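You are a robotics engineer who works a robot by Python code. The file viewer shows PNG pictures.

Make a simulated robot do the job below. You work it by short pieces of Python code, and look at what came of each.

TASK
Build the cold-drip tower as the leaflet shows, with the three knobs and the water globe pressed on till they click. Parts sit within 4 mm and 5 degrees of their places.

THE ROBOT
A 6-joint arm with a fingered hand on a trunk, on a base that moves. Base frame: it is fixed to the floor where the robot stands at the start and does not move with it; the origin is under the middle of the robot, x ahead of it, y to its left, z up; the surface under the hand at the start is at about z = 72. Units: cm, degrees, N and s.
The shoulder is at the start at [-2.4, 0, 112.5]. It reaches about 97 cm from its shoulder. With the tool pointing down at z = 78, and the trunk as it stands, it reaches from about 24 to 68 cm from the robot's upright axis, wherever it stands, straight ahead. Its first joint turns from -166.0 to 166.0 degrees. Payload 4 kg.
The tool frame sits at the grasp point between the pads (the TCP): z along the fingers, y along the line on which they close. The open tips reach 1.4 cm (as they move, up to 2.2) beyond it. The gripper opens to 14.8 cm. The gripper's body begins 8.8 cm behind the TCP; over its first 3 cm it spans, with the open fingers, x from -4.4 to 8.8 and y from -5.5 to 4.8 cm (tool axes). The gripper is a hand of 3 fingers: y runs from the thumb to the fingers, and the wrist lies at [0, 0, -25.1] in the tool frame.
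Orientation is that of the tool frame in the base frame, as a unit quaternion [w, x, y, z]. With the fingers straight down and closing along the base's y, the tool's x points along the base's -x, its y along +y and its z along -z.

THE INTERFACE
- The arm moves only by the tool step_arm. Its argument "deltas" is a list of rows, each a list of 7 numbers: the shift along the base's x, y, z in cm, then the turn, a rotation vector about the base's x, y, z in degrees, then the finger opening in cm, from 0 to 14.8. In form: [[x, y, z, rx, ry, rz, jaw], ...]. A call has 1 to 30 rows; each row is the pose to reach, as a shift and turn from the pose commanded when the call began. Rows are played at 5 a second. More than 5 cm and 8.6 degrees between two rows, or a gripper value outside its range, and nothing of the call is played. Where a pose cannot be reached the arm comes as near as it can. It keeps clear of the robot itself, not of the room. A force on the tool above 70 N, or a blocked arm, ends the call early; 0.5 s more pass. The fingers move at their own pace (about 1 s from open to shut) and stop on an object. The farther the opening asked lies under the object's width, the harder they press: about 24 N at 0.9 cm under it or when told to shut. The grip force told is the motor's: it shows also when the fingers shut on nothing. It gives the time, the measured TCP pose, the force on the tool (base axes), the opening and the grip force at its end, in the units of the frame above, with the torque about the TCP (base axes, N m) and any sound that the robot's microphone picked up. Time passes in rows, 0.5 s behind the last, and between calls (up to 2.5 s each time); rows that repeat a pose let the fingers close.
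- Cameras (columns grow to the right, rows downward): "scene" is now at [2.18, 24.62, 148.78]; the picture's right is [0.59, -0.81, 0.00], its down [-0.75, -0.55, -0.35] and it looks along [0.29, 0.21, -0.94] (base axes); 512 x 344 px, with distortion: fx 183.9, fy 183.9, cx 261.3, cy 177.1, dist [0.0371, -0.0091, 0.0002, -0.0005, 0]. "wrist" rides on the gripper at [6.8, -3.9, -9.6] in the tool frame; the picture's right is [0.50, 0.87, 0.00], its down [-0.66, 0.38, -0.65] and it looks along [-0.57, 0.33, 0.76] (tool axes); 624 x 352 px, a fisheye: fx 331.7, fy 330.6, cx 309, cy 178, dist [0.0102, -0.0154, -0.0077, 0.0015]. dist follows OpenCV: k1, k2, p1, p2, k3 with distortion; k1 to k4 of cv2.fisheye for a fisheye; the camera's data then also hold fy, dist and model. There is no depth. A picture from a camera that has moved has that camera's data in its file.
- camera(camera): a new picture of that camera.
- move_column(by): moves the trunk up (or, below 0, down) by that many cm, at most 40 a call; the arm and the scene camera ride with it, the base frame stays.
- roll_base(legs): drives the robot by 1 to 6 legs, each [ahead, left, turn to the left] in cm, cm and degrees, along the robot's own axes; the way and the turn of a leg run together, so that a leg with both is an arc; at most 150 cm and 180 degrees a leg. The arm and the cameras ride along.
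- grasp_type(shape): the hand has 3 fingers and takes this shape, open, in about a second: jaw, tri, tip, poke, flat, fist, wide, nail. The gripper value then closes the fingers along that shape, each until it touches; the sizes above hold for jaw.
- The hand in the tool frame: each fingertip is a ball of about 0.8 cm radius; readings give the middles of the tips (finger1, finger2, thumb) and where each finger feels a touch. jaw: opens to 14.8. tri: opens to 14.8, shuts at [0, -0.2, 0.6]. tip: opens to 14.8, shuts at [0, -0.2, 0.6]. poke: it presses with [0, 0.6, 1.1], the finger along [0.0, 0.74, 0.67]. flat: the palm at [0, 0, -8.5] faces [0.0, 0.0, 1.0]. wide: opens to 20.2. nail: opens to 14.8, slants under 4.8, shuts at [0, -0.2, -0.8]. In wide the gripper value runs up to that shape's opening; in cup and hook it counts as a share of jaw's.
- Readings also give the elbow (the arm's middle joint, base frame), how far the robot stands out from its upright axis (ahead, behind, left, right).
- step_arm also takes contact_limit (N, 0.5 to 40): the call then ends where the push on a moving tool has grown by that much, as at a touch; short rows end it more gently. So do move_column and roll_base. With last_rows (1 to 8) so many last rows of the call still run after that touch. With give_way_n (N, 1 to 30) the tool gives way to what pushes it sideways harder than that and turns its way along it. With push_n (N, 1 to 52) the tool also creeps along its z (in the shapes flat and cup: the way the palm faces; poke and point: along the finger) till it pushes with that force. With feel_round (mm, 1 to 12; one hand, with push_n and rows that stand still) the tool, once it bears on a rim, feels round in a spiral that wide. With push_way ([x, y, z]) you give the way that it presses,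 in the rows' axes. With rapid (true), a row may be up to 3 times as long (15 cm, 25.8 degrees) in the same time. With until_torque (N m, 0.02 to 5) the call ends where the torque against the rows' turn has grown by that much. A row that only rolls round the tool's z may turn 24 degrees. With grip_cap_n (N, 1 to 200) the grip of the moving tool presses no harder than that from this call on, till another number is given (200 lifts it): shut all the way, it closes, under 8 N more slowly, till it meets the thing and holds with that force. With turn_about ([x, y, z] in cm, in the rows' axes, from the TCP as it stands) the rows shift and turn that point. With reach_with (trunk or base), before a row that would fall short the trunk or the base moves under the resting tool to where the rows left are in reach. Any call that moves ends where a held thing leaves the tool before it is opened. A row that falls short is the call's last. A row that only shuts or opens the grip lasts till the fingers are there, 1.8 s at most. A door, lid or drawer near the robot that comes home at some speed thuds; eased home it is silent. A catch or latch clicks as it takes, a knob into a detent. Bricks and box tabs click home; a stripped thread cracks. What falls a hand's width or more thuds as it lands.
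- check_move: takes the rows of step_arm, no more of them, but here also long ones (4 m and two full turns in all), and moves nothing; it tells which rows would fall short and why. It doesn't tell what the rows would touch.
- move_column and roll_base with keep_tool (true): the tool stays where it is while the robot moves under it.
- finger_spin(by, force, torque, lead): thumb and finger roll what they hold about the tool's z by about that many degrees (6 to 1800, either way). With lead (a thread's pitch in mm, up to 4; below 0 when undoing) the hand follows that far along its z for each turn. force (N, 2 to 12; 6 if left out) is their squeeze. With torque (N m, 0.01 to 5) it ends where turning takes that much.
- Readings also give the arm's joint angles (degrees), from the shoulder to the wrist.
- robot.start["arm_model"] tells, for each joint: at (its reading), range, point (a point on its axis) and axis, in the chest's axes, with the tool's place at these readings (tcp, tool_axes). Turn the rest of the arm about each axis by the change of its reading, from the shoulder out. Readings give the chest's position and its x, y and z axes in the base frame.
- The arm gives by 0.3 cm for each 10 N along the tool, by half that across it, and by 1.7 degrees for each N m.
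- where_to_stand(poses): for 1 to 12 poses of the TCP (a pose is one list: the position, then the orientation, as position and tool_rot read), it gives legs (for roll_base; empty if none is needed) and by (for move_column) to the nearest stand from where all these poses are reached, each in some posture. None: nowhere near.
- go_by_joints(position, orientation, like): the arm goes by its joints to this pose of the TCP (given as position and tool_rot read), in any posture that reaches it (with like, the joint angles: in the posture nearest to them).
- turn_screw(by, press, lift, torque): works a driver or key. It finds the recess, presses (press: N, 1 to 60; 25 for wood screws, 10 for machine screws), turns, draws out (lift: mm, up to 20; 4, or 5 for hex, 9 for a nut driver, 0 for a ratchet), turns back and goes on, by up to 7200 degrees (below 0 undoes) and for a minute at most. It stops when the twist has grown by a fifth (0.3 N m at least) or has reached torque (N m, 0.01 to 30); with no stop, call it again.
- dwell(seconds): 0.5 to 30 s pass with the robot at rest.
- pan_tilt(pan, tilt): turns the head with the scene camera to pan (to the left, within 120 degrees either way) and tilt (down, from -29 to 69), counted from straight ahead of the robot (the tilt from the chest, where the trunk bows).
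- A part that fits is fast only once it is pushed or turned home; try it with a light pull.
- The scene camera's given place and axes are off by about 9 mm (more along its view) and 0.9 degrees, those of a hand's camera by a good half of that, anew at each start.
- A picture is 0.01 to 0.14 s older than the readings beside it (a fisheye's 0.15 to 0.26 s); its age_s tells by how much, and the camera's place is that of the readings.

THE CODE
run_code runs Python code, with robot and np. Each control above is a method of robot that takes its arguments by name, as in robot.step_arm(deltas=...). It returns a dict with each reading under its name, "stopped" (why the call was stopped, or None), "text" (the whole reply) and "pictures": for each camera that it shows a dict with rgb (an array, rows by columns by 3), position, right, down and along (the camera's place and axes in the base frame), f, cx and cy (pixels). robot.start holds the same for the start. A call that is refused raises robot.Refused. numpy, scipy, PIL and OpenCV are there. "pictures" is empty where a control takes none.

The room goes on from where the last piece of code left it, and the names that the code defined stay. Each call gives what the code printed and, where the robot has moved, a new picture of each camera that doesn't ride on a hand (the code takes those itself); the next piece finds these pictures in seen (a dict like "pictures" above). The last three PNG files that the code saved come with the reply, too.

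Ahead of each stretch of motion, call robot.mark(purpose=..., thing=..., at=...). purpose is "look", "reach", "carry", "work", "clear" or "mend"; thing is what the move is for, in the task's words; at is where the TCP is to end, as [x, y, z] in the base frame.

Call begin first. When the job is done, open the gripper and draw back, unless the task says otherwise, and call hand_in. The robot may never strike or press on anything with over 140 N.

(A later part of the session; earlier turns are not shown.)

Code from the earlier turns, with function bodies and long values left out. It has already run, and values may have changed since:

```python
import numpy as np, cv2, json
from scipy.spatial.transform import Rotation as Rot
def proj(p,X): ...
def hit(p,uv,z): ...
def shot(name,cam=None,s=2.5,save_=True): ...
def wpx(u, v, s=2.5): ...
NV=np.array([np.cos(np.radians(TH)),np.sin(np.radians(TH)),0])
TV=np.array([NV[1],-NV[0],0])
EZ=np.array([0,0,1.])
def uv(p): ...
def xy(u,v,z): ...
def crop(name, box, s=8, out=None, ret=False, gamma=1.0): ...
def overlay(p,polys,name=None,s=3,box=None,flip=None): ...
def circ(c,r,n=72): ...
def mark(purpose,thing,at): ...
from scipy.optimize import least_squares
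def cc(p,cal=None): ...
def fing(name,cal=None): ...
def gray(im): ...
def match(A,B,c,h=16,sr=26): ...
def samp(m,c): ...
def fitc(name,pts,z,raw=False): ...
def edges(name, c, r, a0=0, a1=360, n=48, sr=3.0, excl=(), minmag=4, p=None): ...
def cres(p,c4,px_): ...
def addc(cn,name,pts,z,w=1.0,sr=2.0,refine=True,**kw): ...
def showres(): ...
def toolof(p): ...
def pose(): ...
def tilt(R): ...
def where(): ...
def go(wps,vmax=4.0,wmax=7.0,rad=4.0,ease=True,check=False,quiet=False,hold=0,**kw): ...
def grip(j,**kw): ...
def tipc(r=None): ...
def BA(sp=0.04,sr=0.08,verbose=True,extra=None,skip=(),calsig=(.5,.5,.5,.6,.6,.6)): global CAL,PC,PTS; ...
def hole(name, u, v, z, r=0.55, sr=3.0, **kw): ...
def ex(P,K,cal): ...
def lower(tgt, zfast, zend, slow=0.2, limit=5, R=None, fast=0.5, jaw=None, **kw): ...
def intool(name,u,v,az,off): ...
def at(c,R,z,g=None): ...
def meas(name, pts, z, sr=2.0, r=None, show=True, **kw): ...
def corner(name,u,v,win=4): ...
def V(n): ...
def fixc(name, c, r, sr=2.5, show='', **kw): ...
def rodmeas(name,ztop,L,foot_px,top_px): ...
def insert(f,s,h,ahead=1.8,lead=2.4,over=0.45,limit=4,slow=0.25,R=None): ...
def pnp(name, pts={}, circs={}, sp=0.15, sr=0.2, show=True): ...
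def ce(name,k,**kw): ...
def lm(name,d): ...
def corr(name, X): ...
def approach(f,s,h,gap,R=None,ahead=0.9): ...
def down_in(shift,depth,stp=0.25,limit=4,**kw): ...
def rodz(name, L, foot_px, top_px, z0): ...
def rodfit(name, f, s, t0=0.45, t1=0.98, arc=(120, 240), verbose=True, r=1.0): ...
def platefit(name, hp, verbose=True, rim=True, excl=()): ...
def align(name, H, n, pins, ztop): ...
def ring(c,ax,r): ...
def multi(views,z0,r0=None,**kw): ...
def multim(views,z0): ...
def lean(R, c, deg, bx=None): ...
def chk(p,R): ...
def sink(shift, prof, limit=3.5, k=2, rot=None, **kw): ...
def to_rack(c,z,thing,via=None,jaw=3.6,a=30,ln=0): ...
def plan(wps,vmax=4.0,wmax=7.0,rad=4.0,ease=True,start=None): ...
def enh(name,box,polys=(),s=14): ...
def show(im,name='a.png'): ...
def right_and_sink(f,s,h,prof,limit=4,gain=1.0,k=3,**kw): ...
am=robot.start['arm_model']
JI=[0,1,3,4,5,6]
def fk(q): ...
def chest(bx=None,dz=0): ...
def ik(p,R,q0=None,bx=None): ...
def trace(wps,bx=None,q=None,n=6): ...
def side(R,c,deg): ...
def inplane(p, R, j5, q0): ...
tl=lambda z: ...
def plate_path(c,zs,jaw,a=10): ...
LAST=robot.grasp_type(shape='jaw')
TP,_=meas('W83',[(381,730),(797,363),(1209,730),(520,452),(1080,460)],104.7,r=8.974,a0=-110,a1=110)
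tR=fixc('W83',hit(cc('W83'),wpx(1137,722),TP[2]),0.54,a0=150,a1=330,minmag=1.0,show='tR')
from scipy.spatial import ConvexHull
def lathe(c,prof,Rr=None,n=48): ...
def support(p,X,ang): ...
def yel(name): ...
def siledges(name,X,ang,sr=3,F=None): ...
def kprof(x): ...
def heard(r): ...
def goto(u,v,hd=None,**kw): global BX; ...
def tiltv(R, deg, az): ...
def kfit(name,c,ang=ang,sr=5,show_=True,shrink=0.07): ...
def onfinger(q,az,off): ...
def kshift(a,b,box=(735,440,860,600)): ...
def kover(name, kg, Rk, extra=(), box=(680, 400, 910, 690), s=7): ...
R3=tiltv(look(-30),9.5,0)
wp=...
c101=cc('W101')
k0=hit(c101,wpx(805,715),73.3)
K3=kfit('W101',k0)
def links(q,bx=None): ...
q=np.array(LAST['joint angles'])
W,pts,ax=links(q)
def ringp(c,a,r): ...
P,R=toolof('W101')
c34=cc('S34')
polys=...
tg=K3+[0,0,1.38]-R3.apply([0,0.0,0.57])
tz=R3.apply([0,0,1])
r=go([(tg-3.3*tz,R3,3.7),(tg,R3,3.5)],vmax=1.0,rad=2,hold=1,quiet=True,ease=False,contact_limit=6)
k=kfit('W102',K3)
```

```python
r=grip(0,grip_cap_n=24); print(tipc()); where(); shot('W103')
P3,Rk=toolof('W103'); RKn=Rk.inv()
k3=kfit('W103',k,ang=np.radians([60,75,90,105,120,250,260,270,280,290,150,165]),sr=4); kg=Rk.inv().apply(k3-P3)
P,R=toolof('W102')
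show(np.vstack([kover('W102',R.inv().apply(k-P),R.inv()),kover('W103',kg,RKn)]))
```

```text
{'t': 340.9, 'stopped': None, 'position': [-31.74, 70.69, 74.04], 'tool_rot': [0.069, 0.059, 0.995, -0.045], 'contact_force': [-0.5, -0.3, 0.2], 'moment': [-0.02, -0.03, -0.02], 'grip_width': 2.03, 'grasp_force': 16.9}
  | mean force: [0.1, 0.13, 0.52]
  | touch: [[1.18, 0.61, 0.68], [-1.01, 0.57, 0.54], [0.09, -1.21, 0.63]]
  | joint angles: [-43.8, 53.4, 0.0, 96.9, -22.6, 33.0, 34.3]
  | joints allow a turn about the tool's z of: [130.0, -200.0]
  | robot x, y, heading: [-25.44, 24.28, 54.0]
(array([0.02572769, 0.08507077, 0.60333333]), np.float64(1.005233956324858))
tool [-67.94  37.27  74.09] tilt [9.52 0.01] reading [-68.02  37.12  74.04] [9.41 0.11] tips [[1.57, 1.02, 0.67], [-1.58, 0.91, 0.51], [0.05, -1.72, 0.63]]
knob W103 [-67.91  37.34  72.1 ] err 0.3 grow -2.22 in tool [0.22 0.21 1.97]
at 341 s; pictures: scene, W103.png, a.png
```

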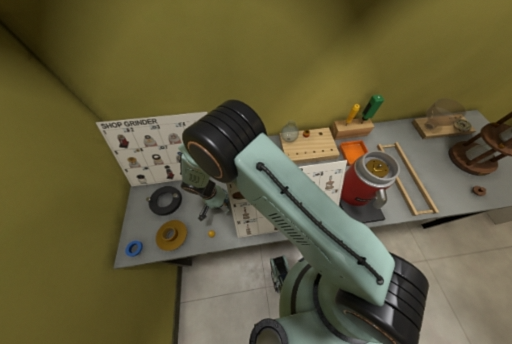

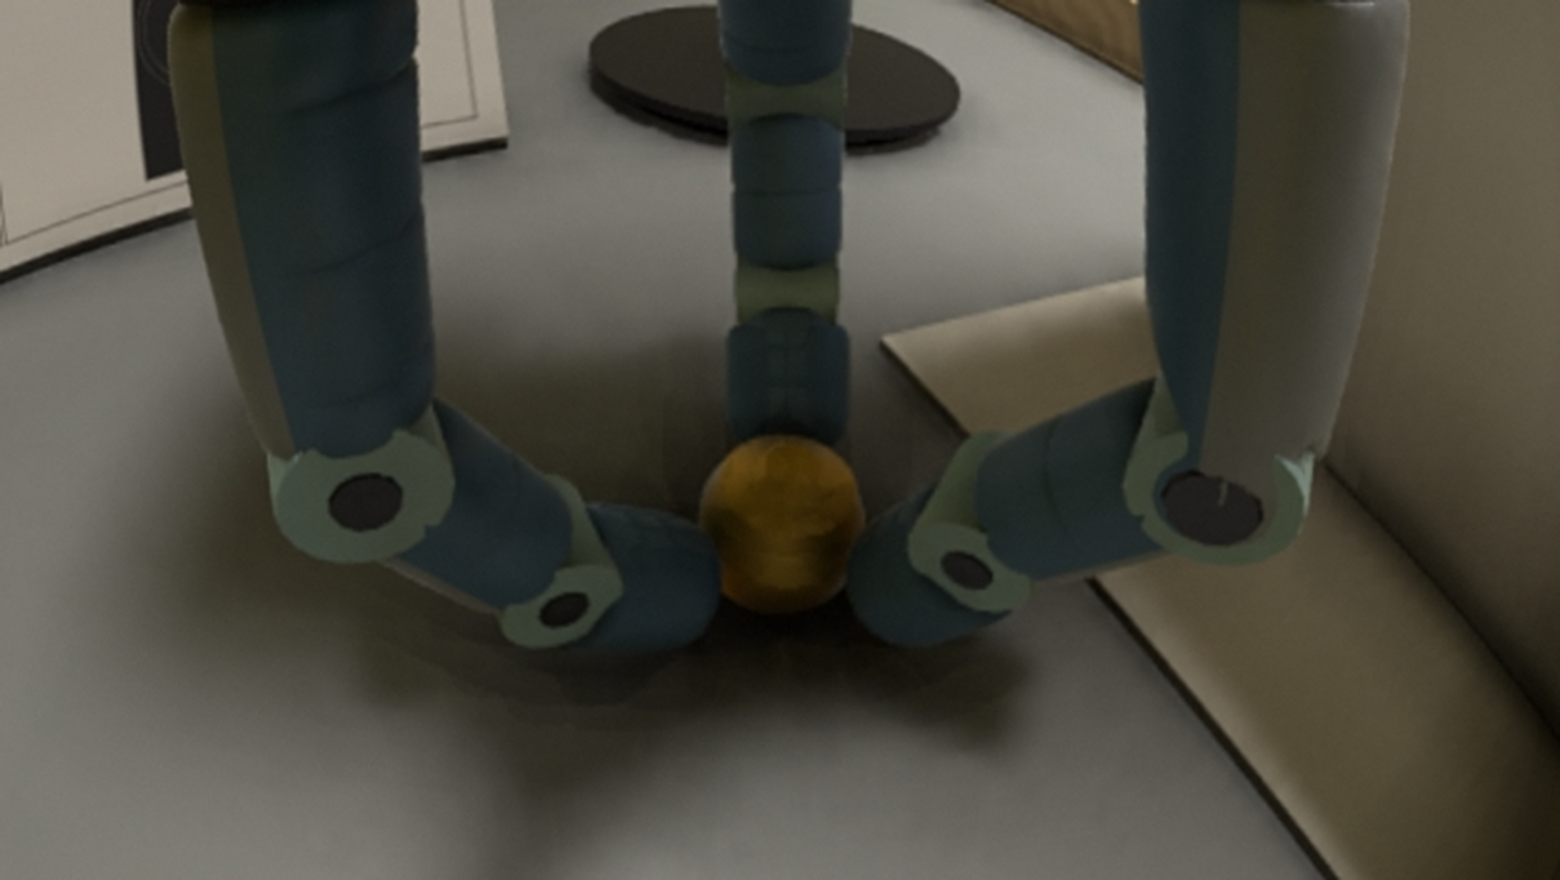

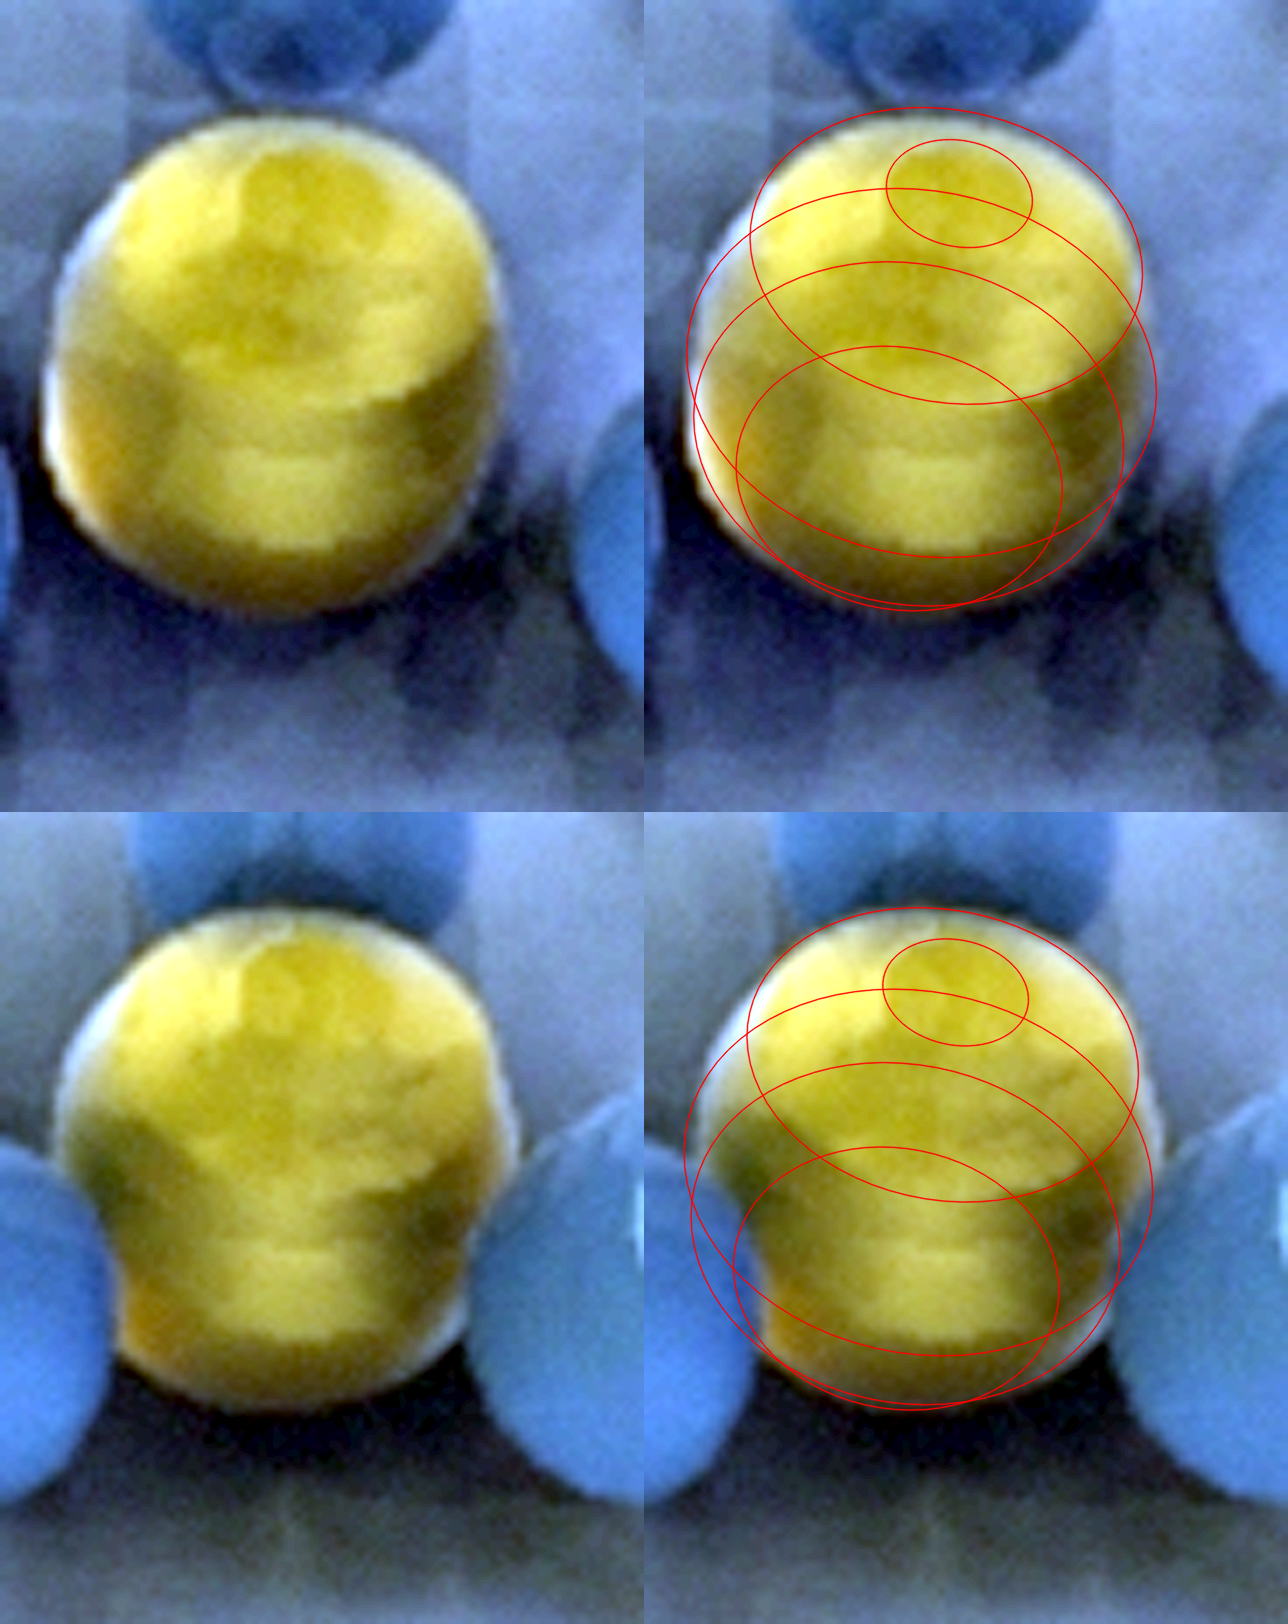

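```python
mark('carry','knob',xy(61.7,38.8,106.7))
p,R=pose()
wp=[(xy(-69.3,37.3,81),R,0),(xy(-71.5,37.6,91),R,0),(xy(-73,38.5,104),R,0),(xy(-56,44,108),R,0),(xy(-20,47,111),R,0),(xy(10,39.5,113),R,0)]
go(wp,vmax=4.4,rad=4,check=True)
r=go(wp,vmax=4.4,rad=4,quiet=True); print(r['grip_width'],r['grasp_force'],r.get('touch'))
goto(2,3.4); where(); shot('W104'); print(kshift('W103','W104',(700,425,865,620)))
```

```text
every row is in reach
fingertips at the last pose, as now bent (base frame): [[30.3, 26.5, 111.9], [33.4, 26.1, 112.5], [31.6, 23.7, 112.4]]
2.05 24.6 [[1.13, 0.5, 0.54], [-1.03, 0.61, 0.42], [0.0, -1.11, 0.48]]
{'t': 352.3, 'stopped': None, 'position': [60.77, 2.38, 112.77], 'tool_rot': [0.07, 0.059, 0.995, -0.046], 'contact_force': [0.0, 0.3, -1.2], 'moment': [0.0, 0.01, 0.0], 'grip_width': 2.02, 'grasp_force': 17.4}
  | touch: [[1.23, 0.53, 0.47], [-1.02, 0.61, 0.5], [0.06, -1.05, 0.53]]
  | joint angles: [50.5, 24.5, 0.0, 76.3, -0.4, 67.1, -79.3]
  | robot x, y, heading: [3.23, 0.76, 53.3]
base uv [2.11 2.56 0.  ] 53.3
tool [ 46.93  38.71 112.95] tilt [9.53 0.09] reading [ 46.97  38.64 112.77] [9.56 0.08] tips [[1.62, 0.88, 0.46], [-1.44, 0.69, 0.41], [-0.01, -1.64, 0.57]]
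(1.75, -2.75, np.float32(0.76))
at 352 s; pictures: scene, W104.png
```

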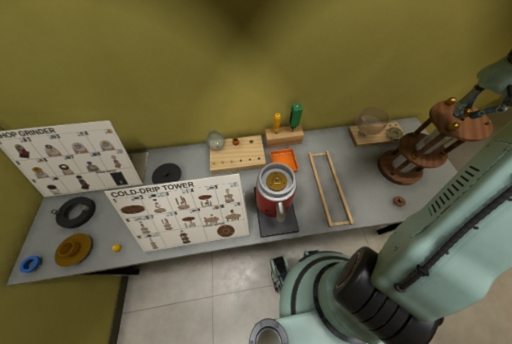

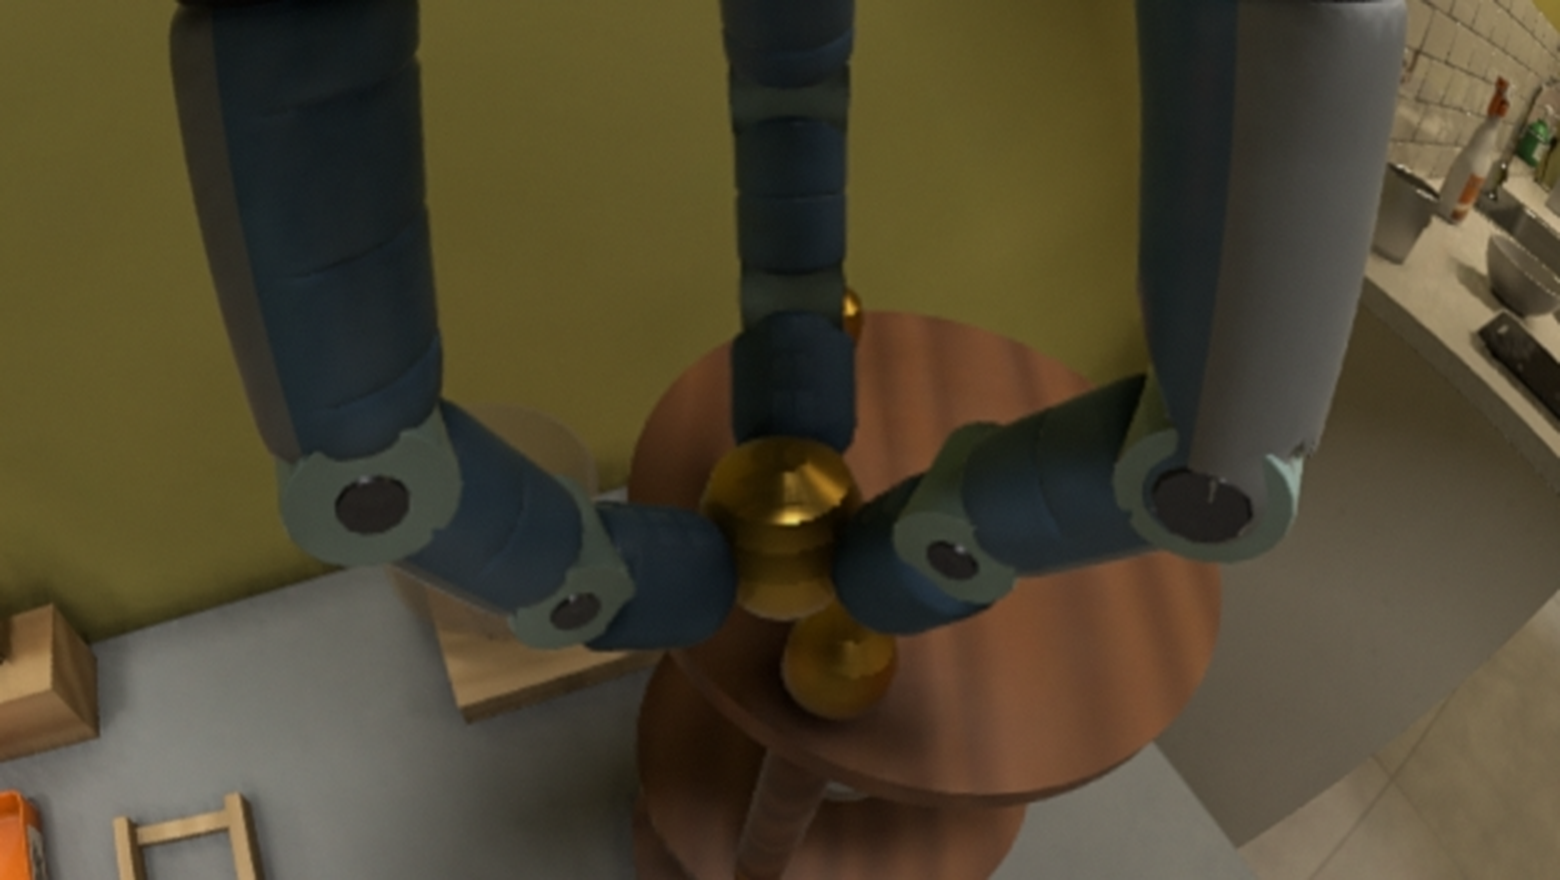

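```python
c_,r_=fitc('W104',[(630,480),(690,365),(900,312),(1080,372),(1221,600),(1130,750),(1000,797),(800,748),(700,680)],104.7); print(uv(c_),r_)
TP2=fixc('W104',c_,8.974,excl=[(715,0,870,460),(0,0,460,600),(440,400,745,660),(830,370,1420,640)],show='plate')
show(np.vstack([kover('W103',kg,RKn),kover('W104',kg,RKn)]))
```

```text
[ 55.73  42.49 104.7 ] 9.075654526207677
plate W104 [ 55.71  42.43 104.7 ] n 21 err 0.47 in tool [-8.16 -0.48  9.6 ]
at 352 s; pictures: a.png
```

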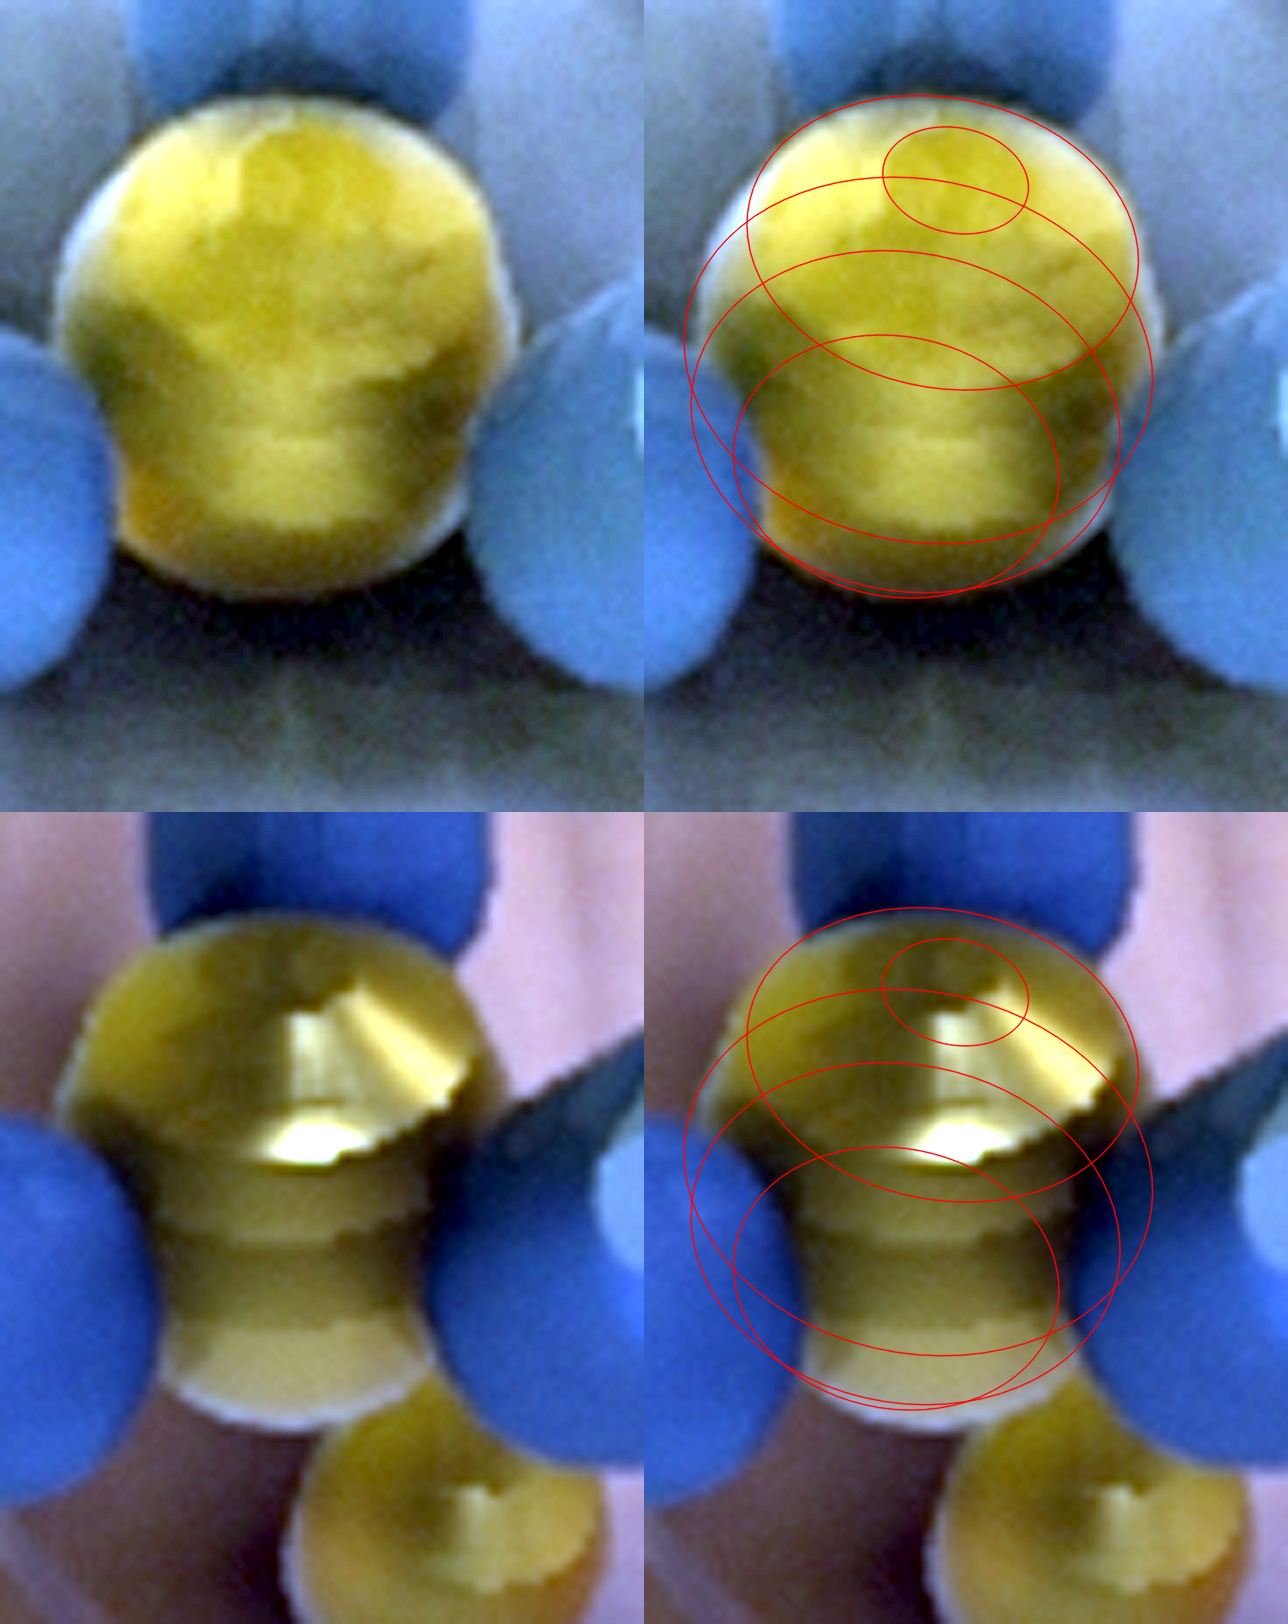

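```python
def cpx(pts,box,s=7,dy=0):
    b0=np.array([round(box[0]/2.5),round(box[1]/2.5)]); q=(np.array(pts,float)-[0,dy]+0.5)/s-0.5+b0; return np.array([623,351])-q
def dpoly(Q,pts):
    # distance of pts to closed polyline Q (signed: + outside)
    A=Q; B=np.roll(Q,-1,0); out=[]; c=Q.mean(0)
    for p_ in pts:
        t=np.clip(((p_-A)*(B-A)).sum(1)/(((B-A)**2).sum(1)+1e-12),0,1); X=A+t[:,None]*(B-A); d=np.linalg.norm(p_-X,axis=1); i=d.argmin(); out.append(d[i]*np.sign((p_-X[i])@(X[i]-c)))
    return np.array(out)
def kres(name,F,kg_,Rk_,pr):
    P,R=toolof(name); p=cc(name); c=P+R.apply(kg_); up=R*Rk_
    ring=lambda z,r: proj(p,c+up.apply(circ([0,0,z],r,73)[:-1]))
    Q=proj(p,lathe(c,pr,up,72)); Q=Q[ConvexHull(Q).vertices]
    return np.r_[dpoly(ring(*pr[-2]),F['sh']),dpoly(ring(*pr[-1]),F['top']),dpoly(Q,F['sil'])]
def prof2(x):
    zs=np.linspace(0,x[3],8); r=np.polyval(np.polyfit([0,1.0,x[3]],[x[0],x[1],x[2]],2),zs); return list(zip(zs,r))+[(x[4],x[5])]
B1=(670,400); B2=(680,400)
F87={'sh':cpx([(300,1180),(340,1182),(383,1178),(430,1163),(480,1135),(515,1100),(530,1065),(230,1152),(180,1115)],B1,dy=812),'top':cpx([(312,1025),(350,1023),(385,1015),(405,1000),(420,983)],B1,dy=812),
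 'sil':cpx([(330,871),(250,882),(180,925),(130,1000),(105,1065),(420,882),(490,930),(540,1000),(565,1060),(190,1335),(260,1365),(330,1375),(400,1365),(455,1340)],B1,dy=812)}
F85={'sh':cpx([(260,386),(320,389),(370,385),(430,360),(480,320),(505,270)],B1),'top':cpx([(290,242),(325,240),(360,228),(385,203)],B1),
 'sil':cpx([(315,84),(220,100),(130,175),(85,280),(82,350),(100,460),(170,540),(310,587),(440,545),(520,460),(550,340),(535,240),(490,150),(410,97)],B1)}
F102={'sh':cpx([(340,407),(400,397),(450,368),(485,325),(130,290),(180,355)],B2),'top':cpx([(240,195),(270,155),(320,148),(375,175)],B2),
 'sil':cpx([(280,116),(190,137),(115,195),(60,290),(42,420),(75,515),(170,590),(280,614),(390,585),(470,505),(510,400),(503,300),(470,200),(390,137)],B2)}
F104={'sh':cpx([(270,1162),(320,1164),(365,1150),(410,1130),(447,1103),(468,1068)],B2,dy=812),'top':cpx([(295,1012),(320,1008),(345,993),(362,980)],B2,dy=812),
 'sil':cpx([(290,912),(220,918),(150,950),(100,1008),(62,1090),(380,925),(440,955),(475,1000),(500,1075),(170,1385),(230,1415),(290,1428),(350,1420),(400,1392),(430,1365)],B2,dy=812)}
refs=[('W85',F85,toolof('W85')[1].inv(),1.86),('W87',F87,toolof('W86')[1].inv(),1.86),('W102',F102,toolof('W102')[1].inv(),1.98)]
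def res(x): return np.concatenate([kres(n,F,np.r_[x[6+2*i:8+2*i],z],Rk_,prof2(x[:6])) for i,(n,F,Rk_,z) in enumerate(refs)])
s=least_squares(res,[1.0,1.29,1.0,1.98,2.4,0.37,0.04,0.07,-0.14,0.05,0.28,0.16],loss='soft_l1',f_scale=0.5); print(np.round(s.x,3),np.abs(s.fun).mean()); KP2=prof2(s.x[:6])
def kpose(name,F,kg0,Rk0,zprior=0.1):
    # equator centre and tilt are fitted
    e0=kg0+Rk0.apply([0,0,1.0])
    def un(x): Rk_=Rk0*Rot.from_rotvec([x[3],x[4],0]); return x[:3]-Rk_.apply([0,0,1.0]),Rk_
    s=least_squares(lambda x:np.r_[kres(name,F,*un(x),KP2),(x[2]-e0[2])/zprior*0.5],[*e0,0,0],loss='soft_l1',f_scale=0.5); kg_,Rk_=un(s.x)
    n=(toolof(name)[1]*Rk_).apply([0,0,1]); print(name,'foot',np.round(kg_,2),'eq',np.round(s.x[:3],2),'axis lean (u,v)',np.round(np.degrees([n@TV,n@NV]),1),'err',round(np.abs(s.fun).mean(),2)); return kg_,Rk_
for n,F,Rk_,z in refs: kpose(n,F,np.array([0,0,z]),Rk_)
kg4,Rk4=kpose('W104',F104,kg,RKn); print(tipc())
KP=[KP2[0],KP2[2],KP2[4],KP2[5],KP2[7],KP2[8]]
show(kover('W104',kg4,Rk4))
```

```text
[ 1.27   1.276  1.049  1.62   2.021  0.395 -0.215  0.229 -0.411  0.192
  0.017  0.25 ] 0.39235447455259714
W85 foot [-0.21  0.24  1.87] eq [-0.21  0.23  0.87] axis lean (u,v) [0.6 0.1] err 0.28
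W87 foot [-0.33  0.2   1.77] eq [-0.34  0.17  0.77] axis lean (u,v) [ 1.6 -1.5] err 0.26
W102 foot [-0.02  0.3   2.07] eq [-0.18  0.2   1.08] axis lean (u,v) [ 1.4 -0.2] err 0.29
W104 foot [0.06 0.04 1.78] eq [-0.12  0.17  0.81] axis lean (u,v) [-4.3 11.8] err 0.59
(array([0.13544572, 0.05308471, 0.48      ]), np.float64(0.8993205411279042))
at 352 s; pictures: a.png
```

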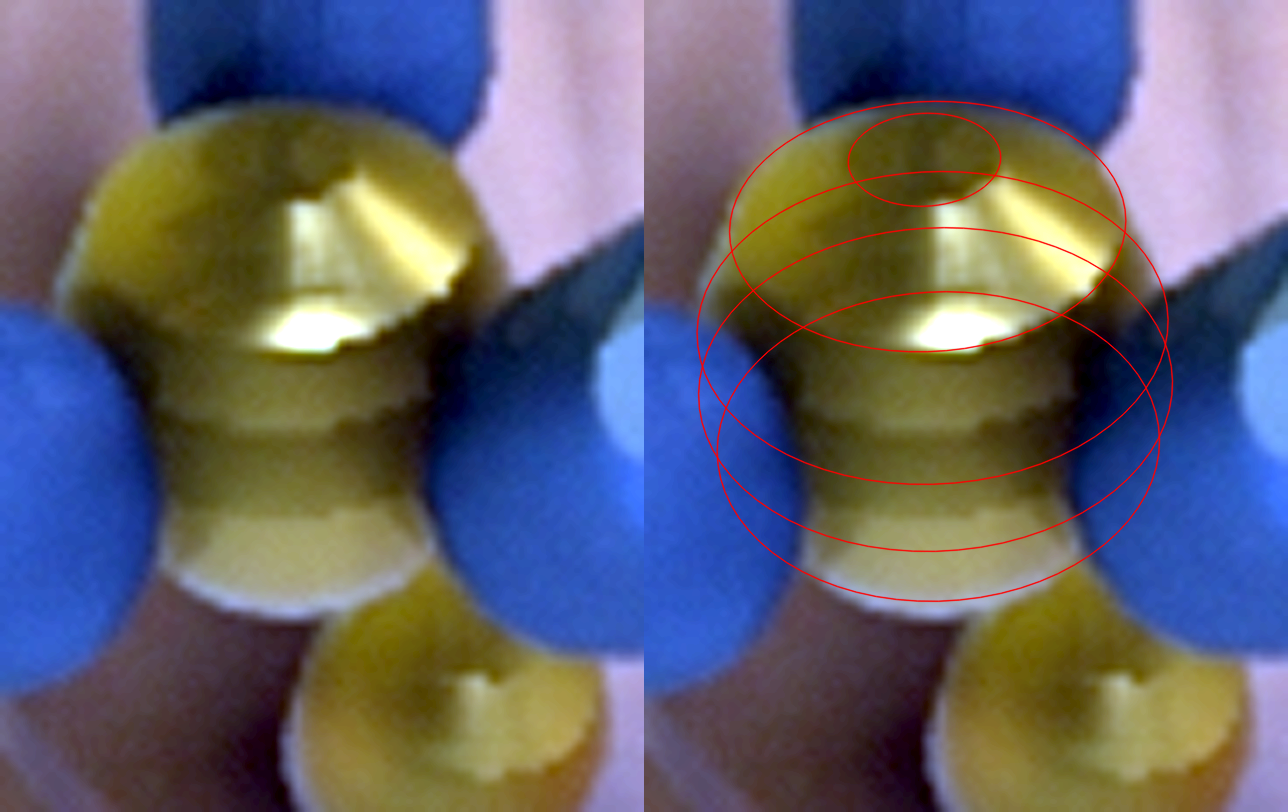

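```python
from scipy.interpolate import PchipInterpolator, CubicSpline
def prof2(x):
    zs=np.linspace(0,x[3],12); r=CubicSpline([0,0.5,1.1,x[3]],[x[0],x[6],x[1],x[2]])(zs); return list(zip(zs,r))+[(x[4],x[5])]
pri=np.array([0.03,0.07,-0.135,0.05,0.26,0.14])
def res(x): return np.r_[np.concatenate([kres(n,F,np.r_[x[7+2*i:9+2*i],z],Rk_,prof2(x[:7])) for i,(n,F,Rk_,z) in enumerate(refs)]),(x[7:]-pri)/0.02,(x[0]-0.97)/0.05]
s=least_squares(res,[1.0,1.29,1.0,1.98,2.4,0.37,1.22,*pri]); print(np.round(s.x,3),np.abs(s.fun).mean()); KP2=prof2(s.x[:7])
for n,F,Rk_,z in refs: kpose(n,F,np.array([0,0,z]),Rk_)
kg4,Rk4=kpose('W104',F104,kg,RKn,zprior=0.2)
KP=[KP2[0],KP2[3],KP2[6],KP2[8],KP2[11],KP2[12]]
show(kover('W104',kg4,Rk4))
```

```text
[ 0.975  1.282  1.009  1.986  2.368  0.379  1.234  0.026  0.08  -0.156
  0.05   0.287  0.144] 0.4518496055993544
W85 foot [0.03 0.1  1.87] eq [0.03 0.09 0.87] axis lean (u,v) [0.7 0.1] err 0.3
W87 foot [-0.08  0.07  1.77] eq [-0.09  0.04  0.77] axis lean (u,v) [ 1.5 -1.5] err 0.26
W102 foot [0.25 0.21 2.08] eq [0.1  0.11 1.09] axis lean (u,v) [ 1.1 -0.6] err 0.31
W104 foot [ 0.27 -0.07  1.9 ] eq [0.09 0.04 0.92] axis lean (u,v) [-3.8 10.8] err 0.39
at 352 s; pictures: a.png
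```

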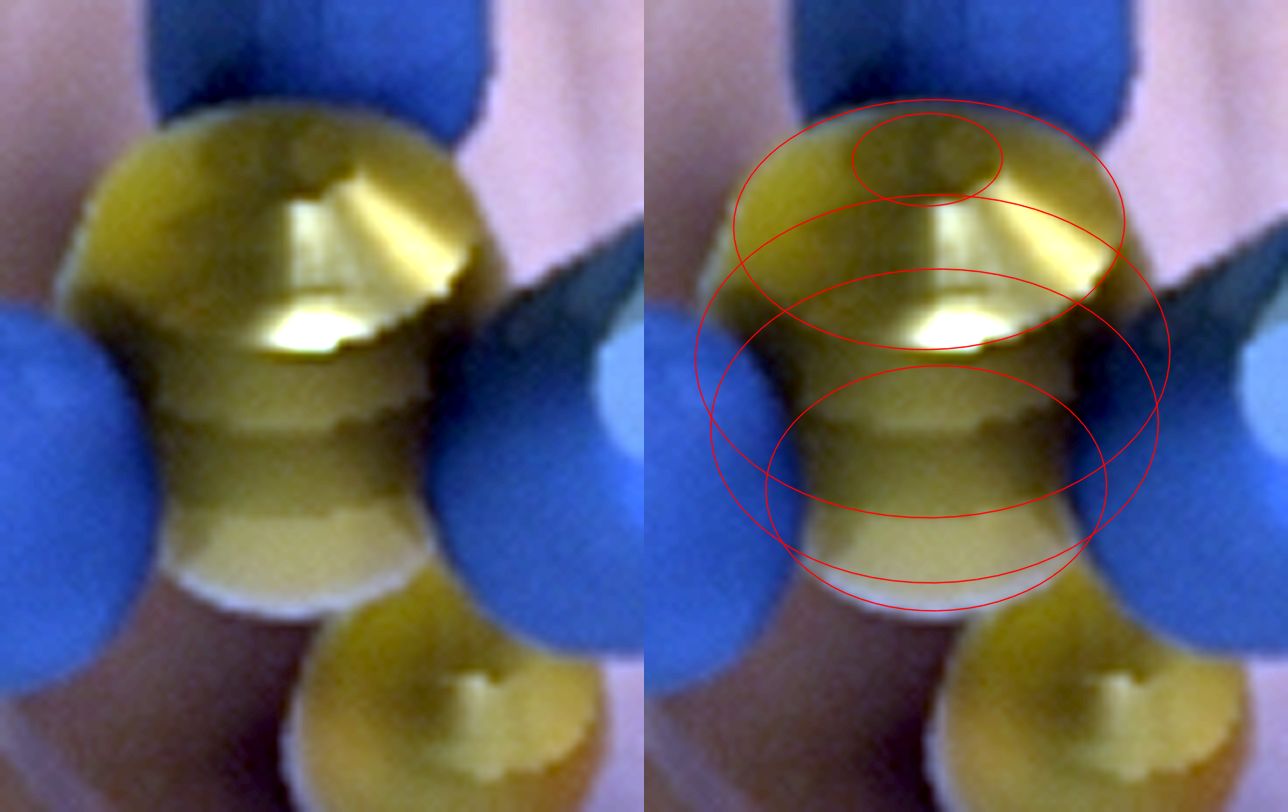

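```python
shot('W105',save_=False); print(kshift('W104','W105',(700,425,865,600)))
P,R=toolof('W104'); n=(R*Rk4).apply([0,0,1]); ax_=np.cross(n,EZ); Rr=Rot.from_rotvec(ax_/np.linalg.norm(ax_)*np.arcsin(np.linalg.norm(ax_))); Rk=Rr*R; print(tilt(Rk))
tR2=TP2+(tR-TP); hov=tR2+[0,0,3.2]-Rk.apply(kg4); print(uv(hov))
wp=[(hov+[0,0,1.6]-4*TV,Rk,0),(hov,Rk,0)]
go(wp,vmax=3.0,wmax=4,rad=3,check=True)
go(wp,vmax=3.0,wmax=4,rad=3,hold=1,quiet=True); where(); shot('W106'); print(kshift('W104','W106',(700,425,865,600)),LAST['grasp_force'],LAST['touch'])
h=fixc('W106',tR2,0.54,a0=100,a1=260,minmag=1.0,show='pin')
show(kover('W106',kg4,Rk4,[(circ(h,0.54),(0,255,0)),(circ(h+[0,0,1.3],0.2),(0,255,0))],box=(680,400,930,720),s=7))
```

```text
(0.0, 0.0, np.float32(1.0))
[ 5.72 10.83]
[ 61.92  38.63 109.81]
every row is in reach
fingertips at the last pose, as now bent (base frame): [[71.3, -5.7, 109.0], [74.3, -6.3, 109.6], [72.6, -8.3, 109.0]]
tool [ 61.84  38.54 109.86] tilt [ 5.93 10.87] reading [ 61.95  38.54 109.72] [ 5.89 10.95] tips [[1.62, 0.88, 0.46], [-1.43, 0.84, 0.39], [-0.03, -1.5, 0.49]]
(-1.25, -0.75, np.float32(0.99)) 23.8 [[1.29, 0.6, 0.46], [-1.06, 0.6, 0.52], [0.08, -1.11, 0.53]]
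pin W106 [ 61.92  38.83 104.7 ] n 48 err 0.17 in tool [ 0.75 -0.38  5.1 ]
at 355 s; pictures: scene, W106.png, a.png
```

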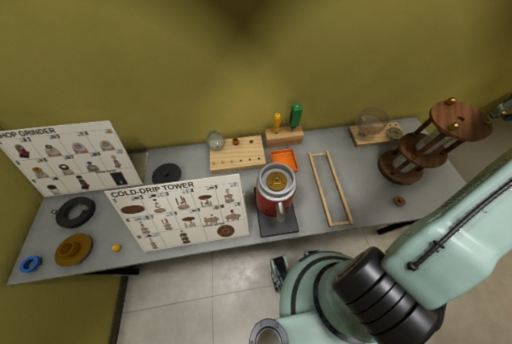

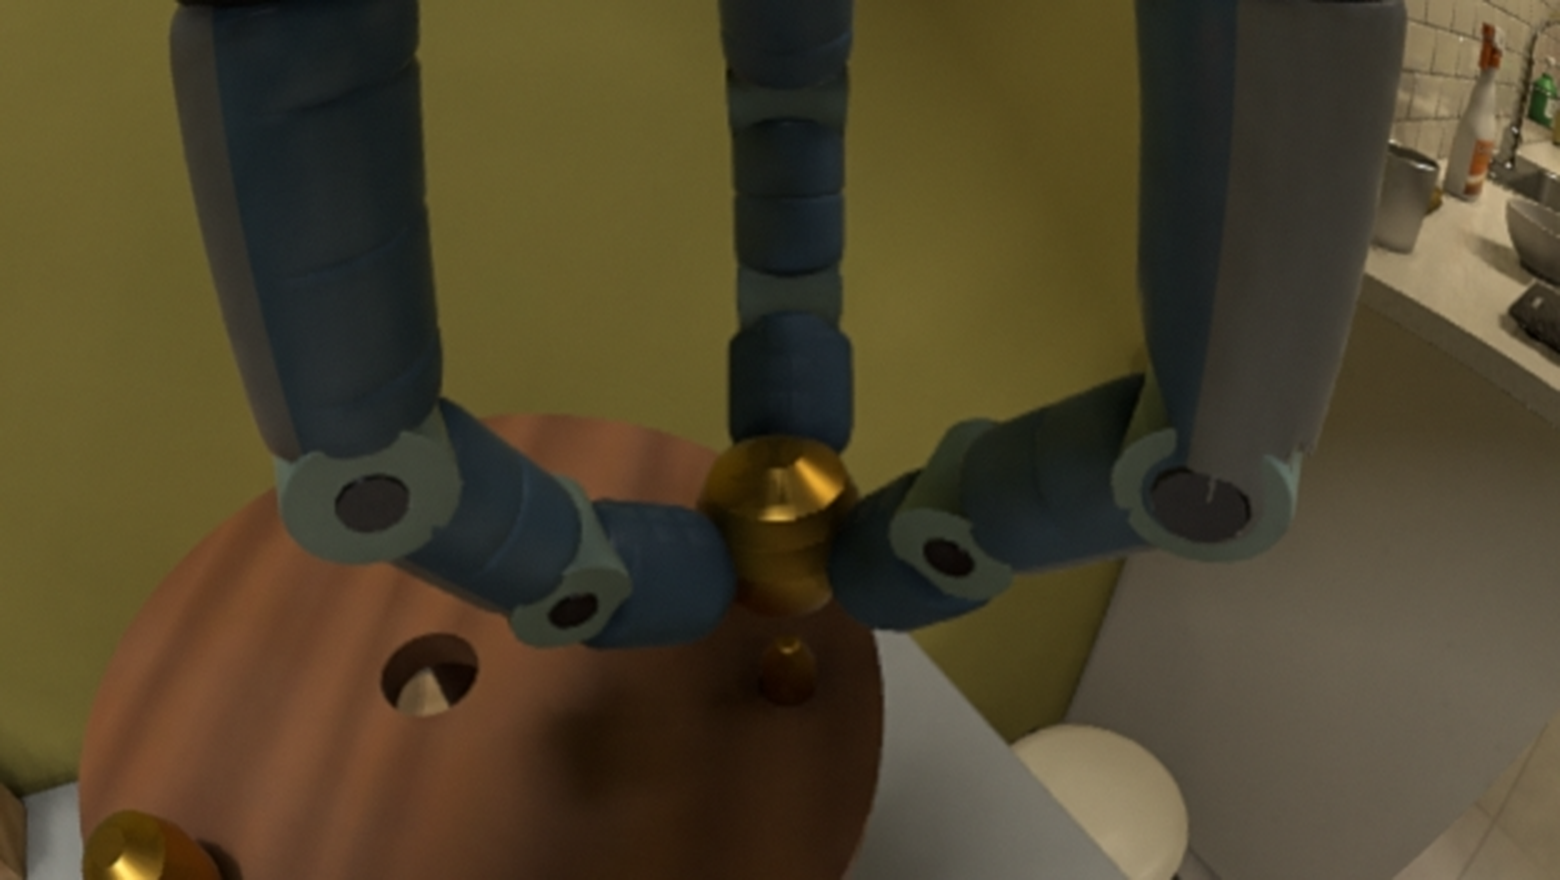

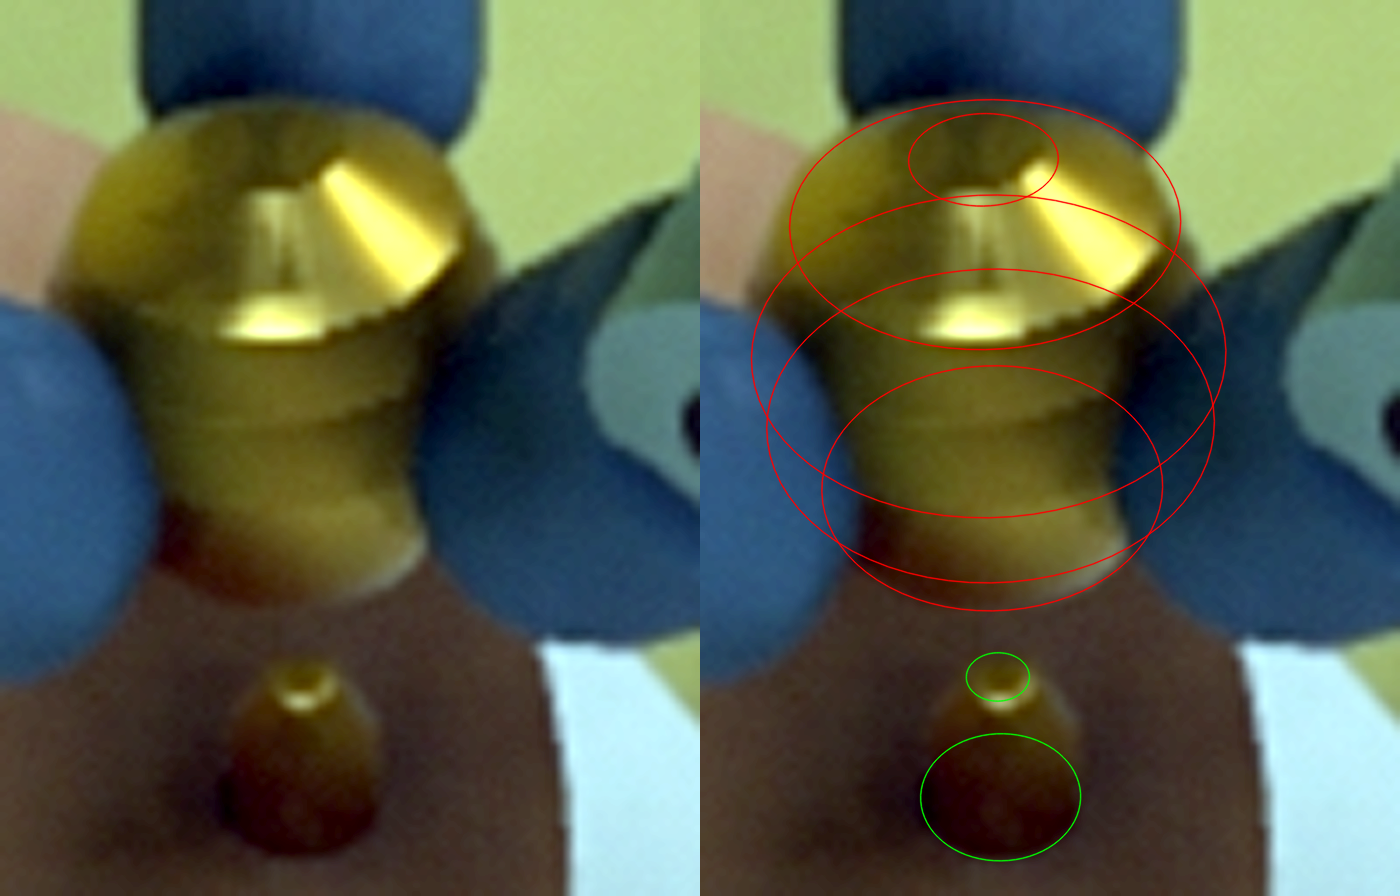

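```python
F106={'sh':cpx([(222,335),(270,342),(322,338),(370,320),(415,295),(445,265),(457,238),(140,300)],B2),'top':cpx([(248,192),(280,191),(310,183),(338,160)],B2),
 'sil':cpx([(280,97),(210,104),(140,135),(88,195),(50,285),(370,110),(430,145),(468,200),(497,275),(165,565),(220,595),(285,607),(340,602),(390,582),(422,555)],B2)}
kg6,Rk6=kpose('W106',F106,kg4,Rk4,zprior=0.15)
P,R=toolof('W106'); kf=P+R.apply(kg6); ht=h+R.apply([-0.02,-0.035,0]); sh=ht-kf; print(uv(sh))
```

```text
W106 foot [ 0.26 -0.03  1.93] eq [0.07 0.11 0.96] axis lean (u,v) [-0.4  1.7] err 0.4
[ 0.12  0.04 -3.22]
at 355 s; pictures: none, as the robot has not moved
```

```python
n=(R*Rk6).apply([0,0,1]); rv=np.cross(n,EZ)*0.8; Rr=Rot.from_rotvec(rv); pn=np.r_[ht[:2],kf[2]]+Rr.apply(P-kf); sh2=pn-P
mark('work','knob',pn-[0,0,3.22])
r=sink(sh2,[(1.5,0.35),(3.42,0.19)],limit=7,k=3,rot=np.degrees(rv)); print(heard(r),r.get('touch')); shot('W107')
```

```text
tool [ 62.11  38.57 106.69] tilt [ 5.64 12.03] reading [ 61.92  38.57 106.57] [ 5.56 12.07] tips [[1.58, 0.88, 0.54], [-1.53, 0.84, 0.33], [-0.03, -1.5, 0.49]]
sank 3.17 ran out of 16 [0.1, 1.3, 5.1] 2.04 24.7 ['heard: snap']
['heard: snap'] [[1.22, 0.64, 0.47], [-1.1, 0.62, 0.45], [0.03, -1.18, 0.55]]
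at 359 s; pictures: scene, W107.png
```

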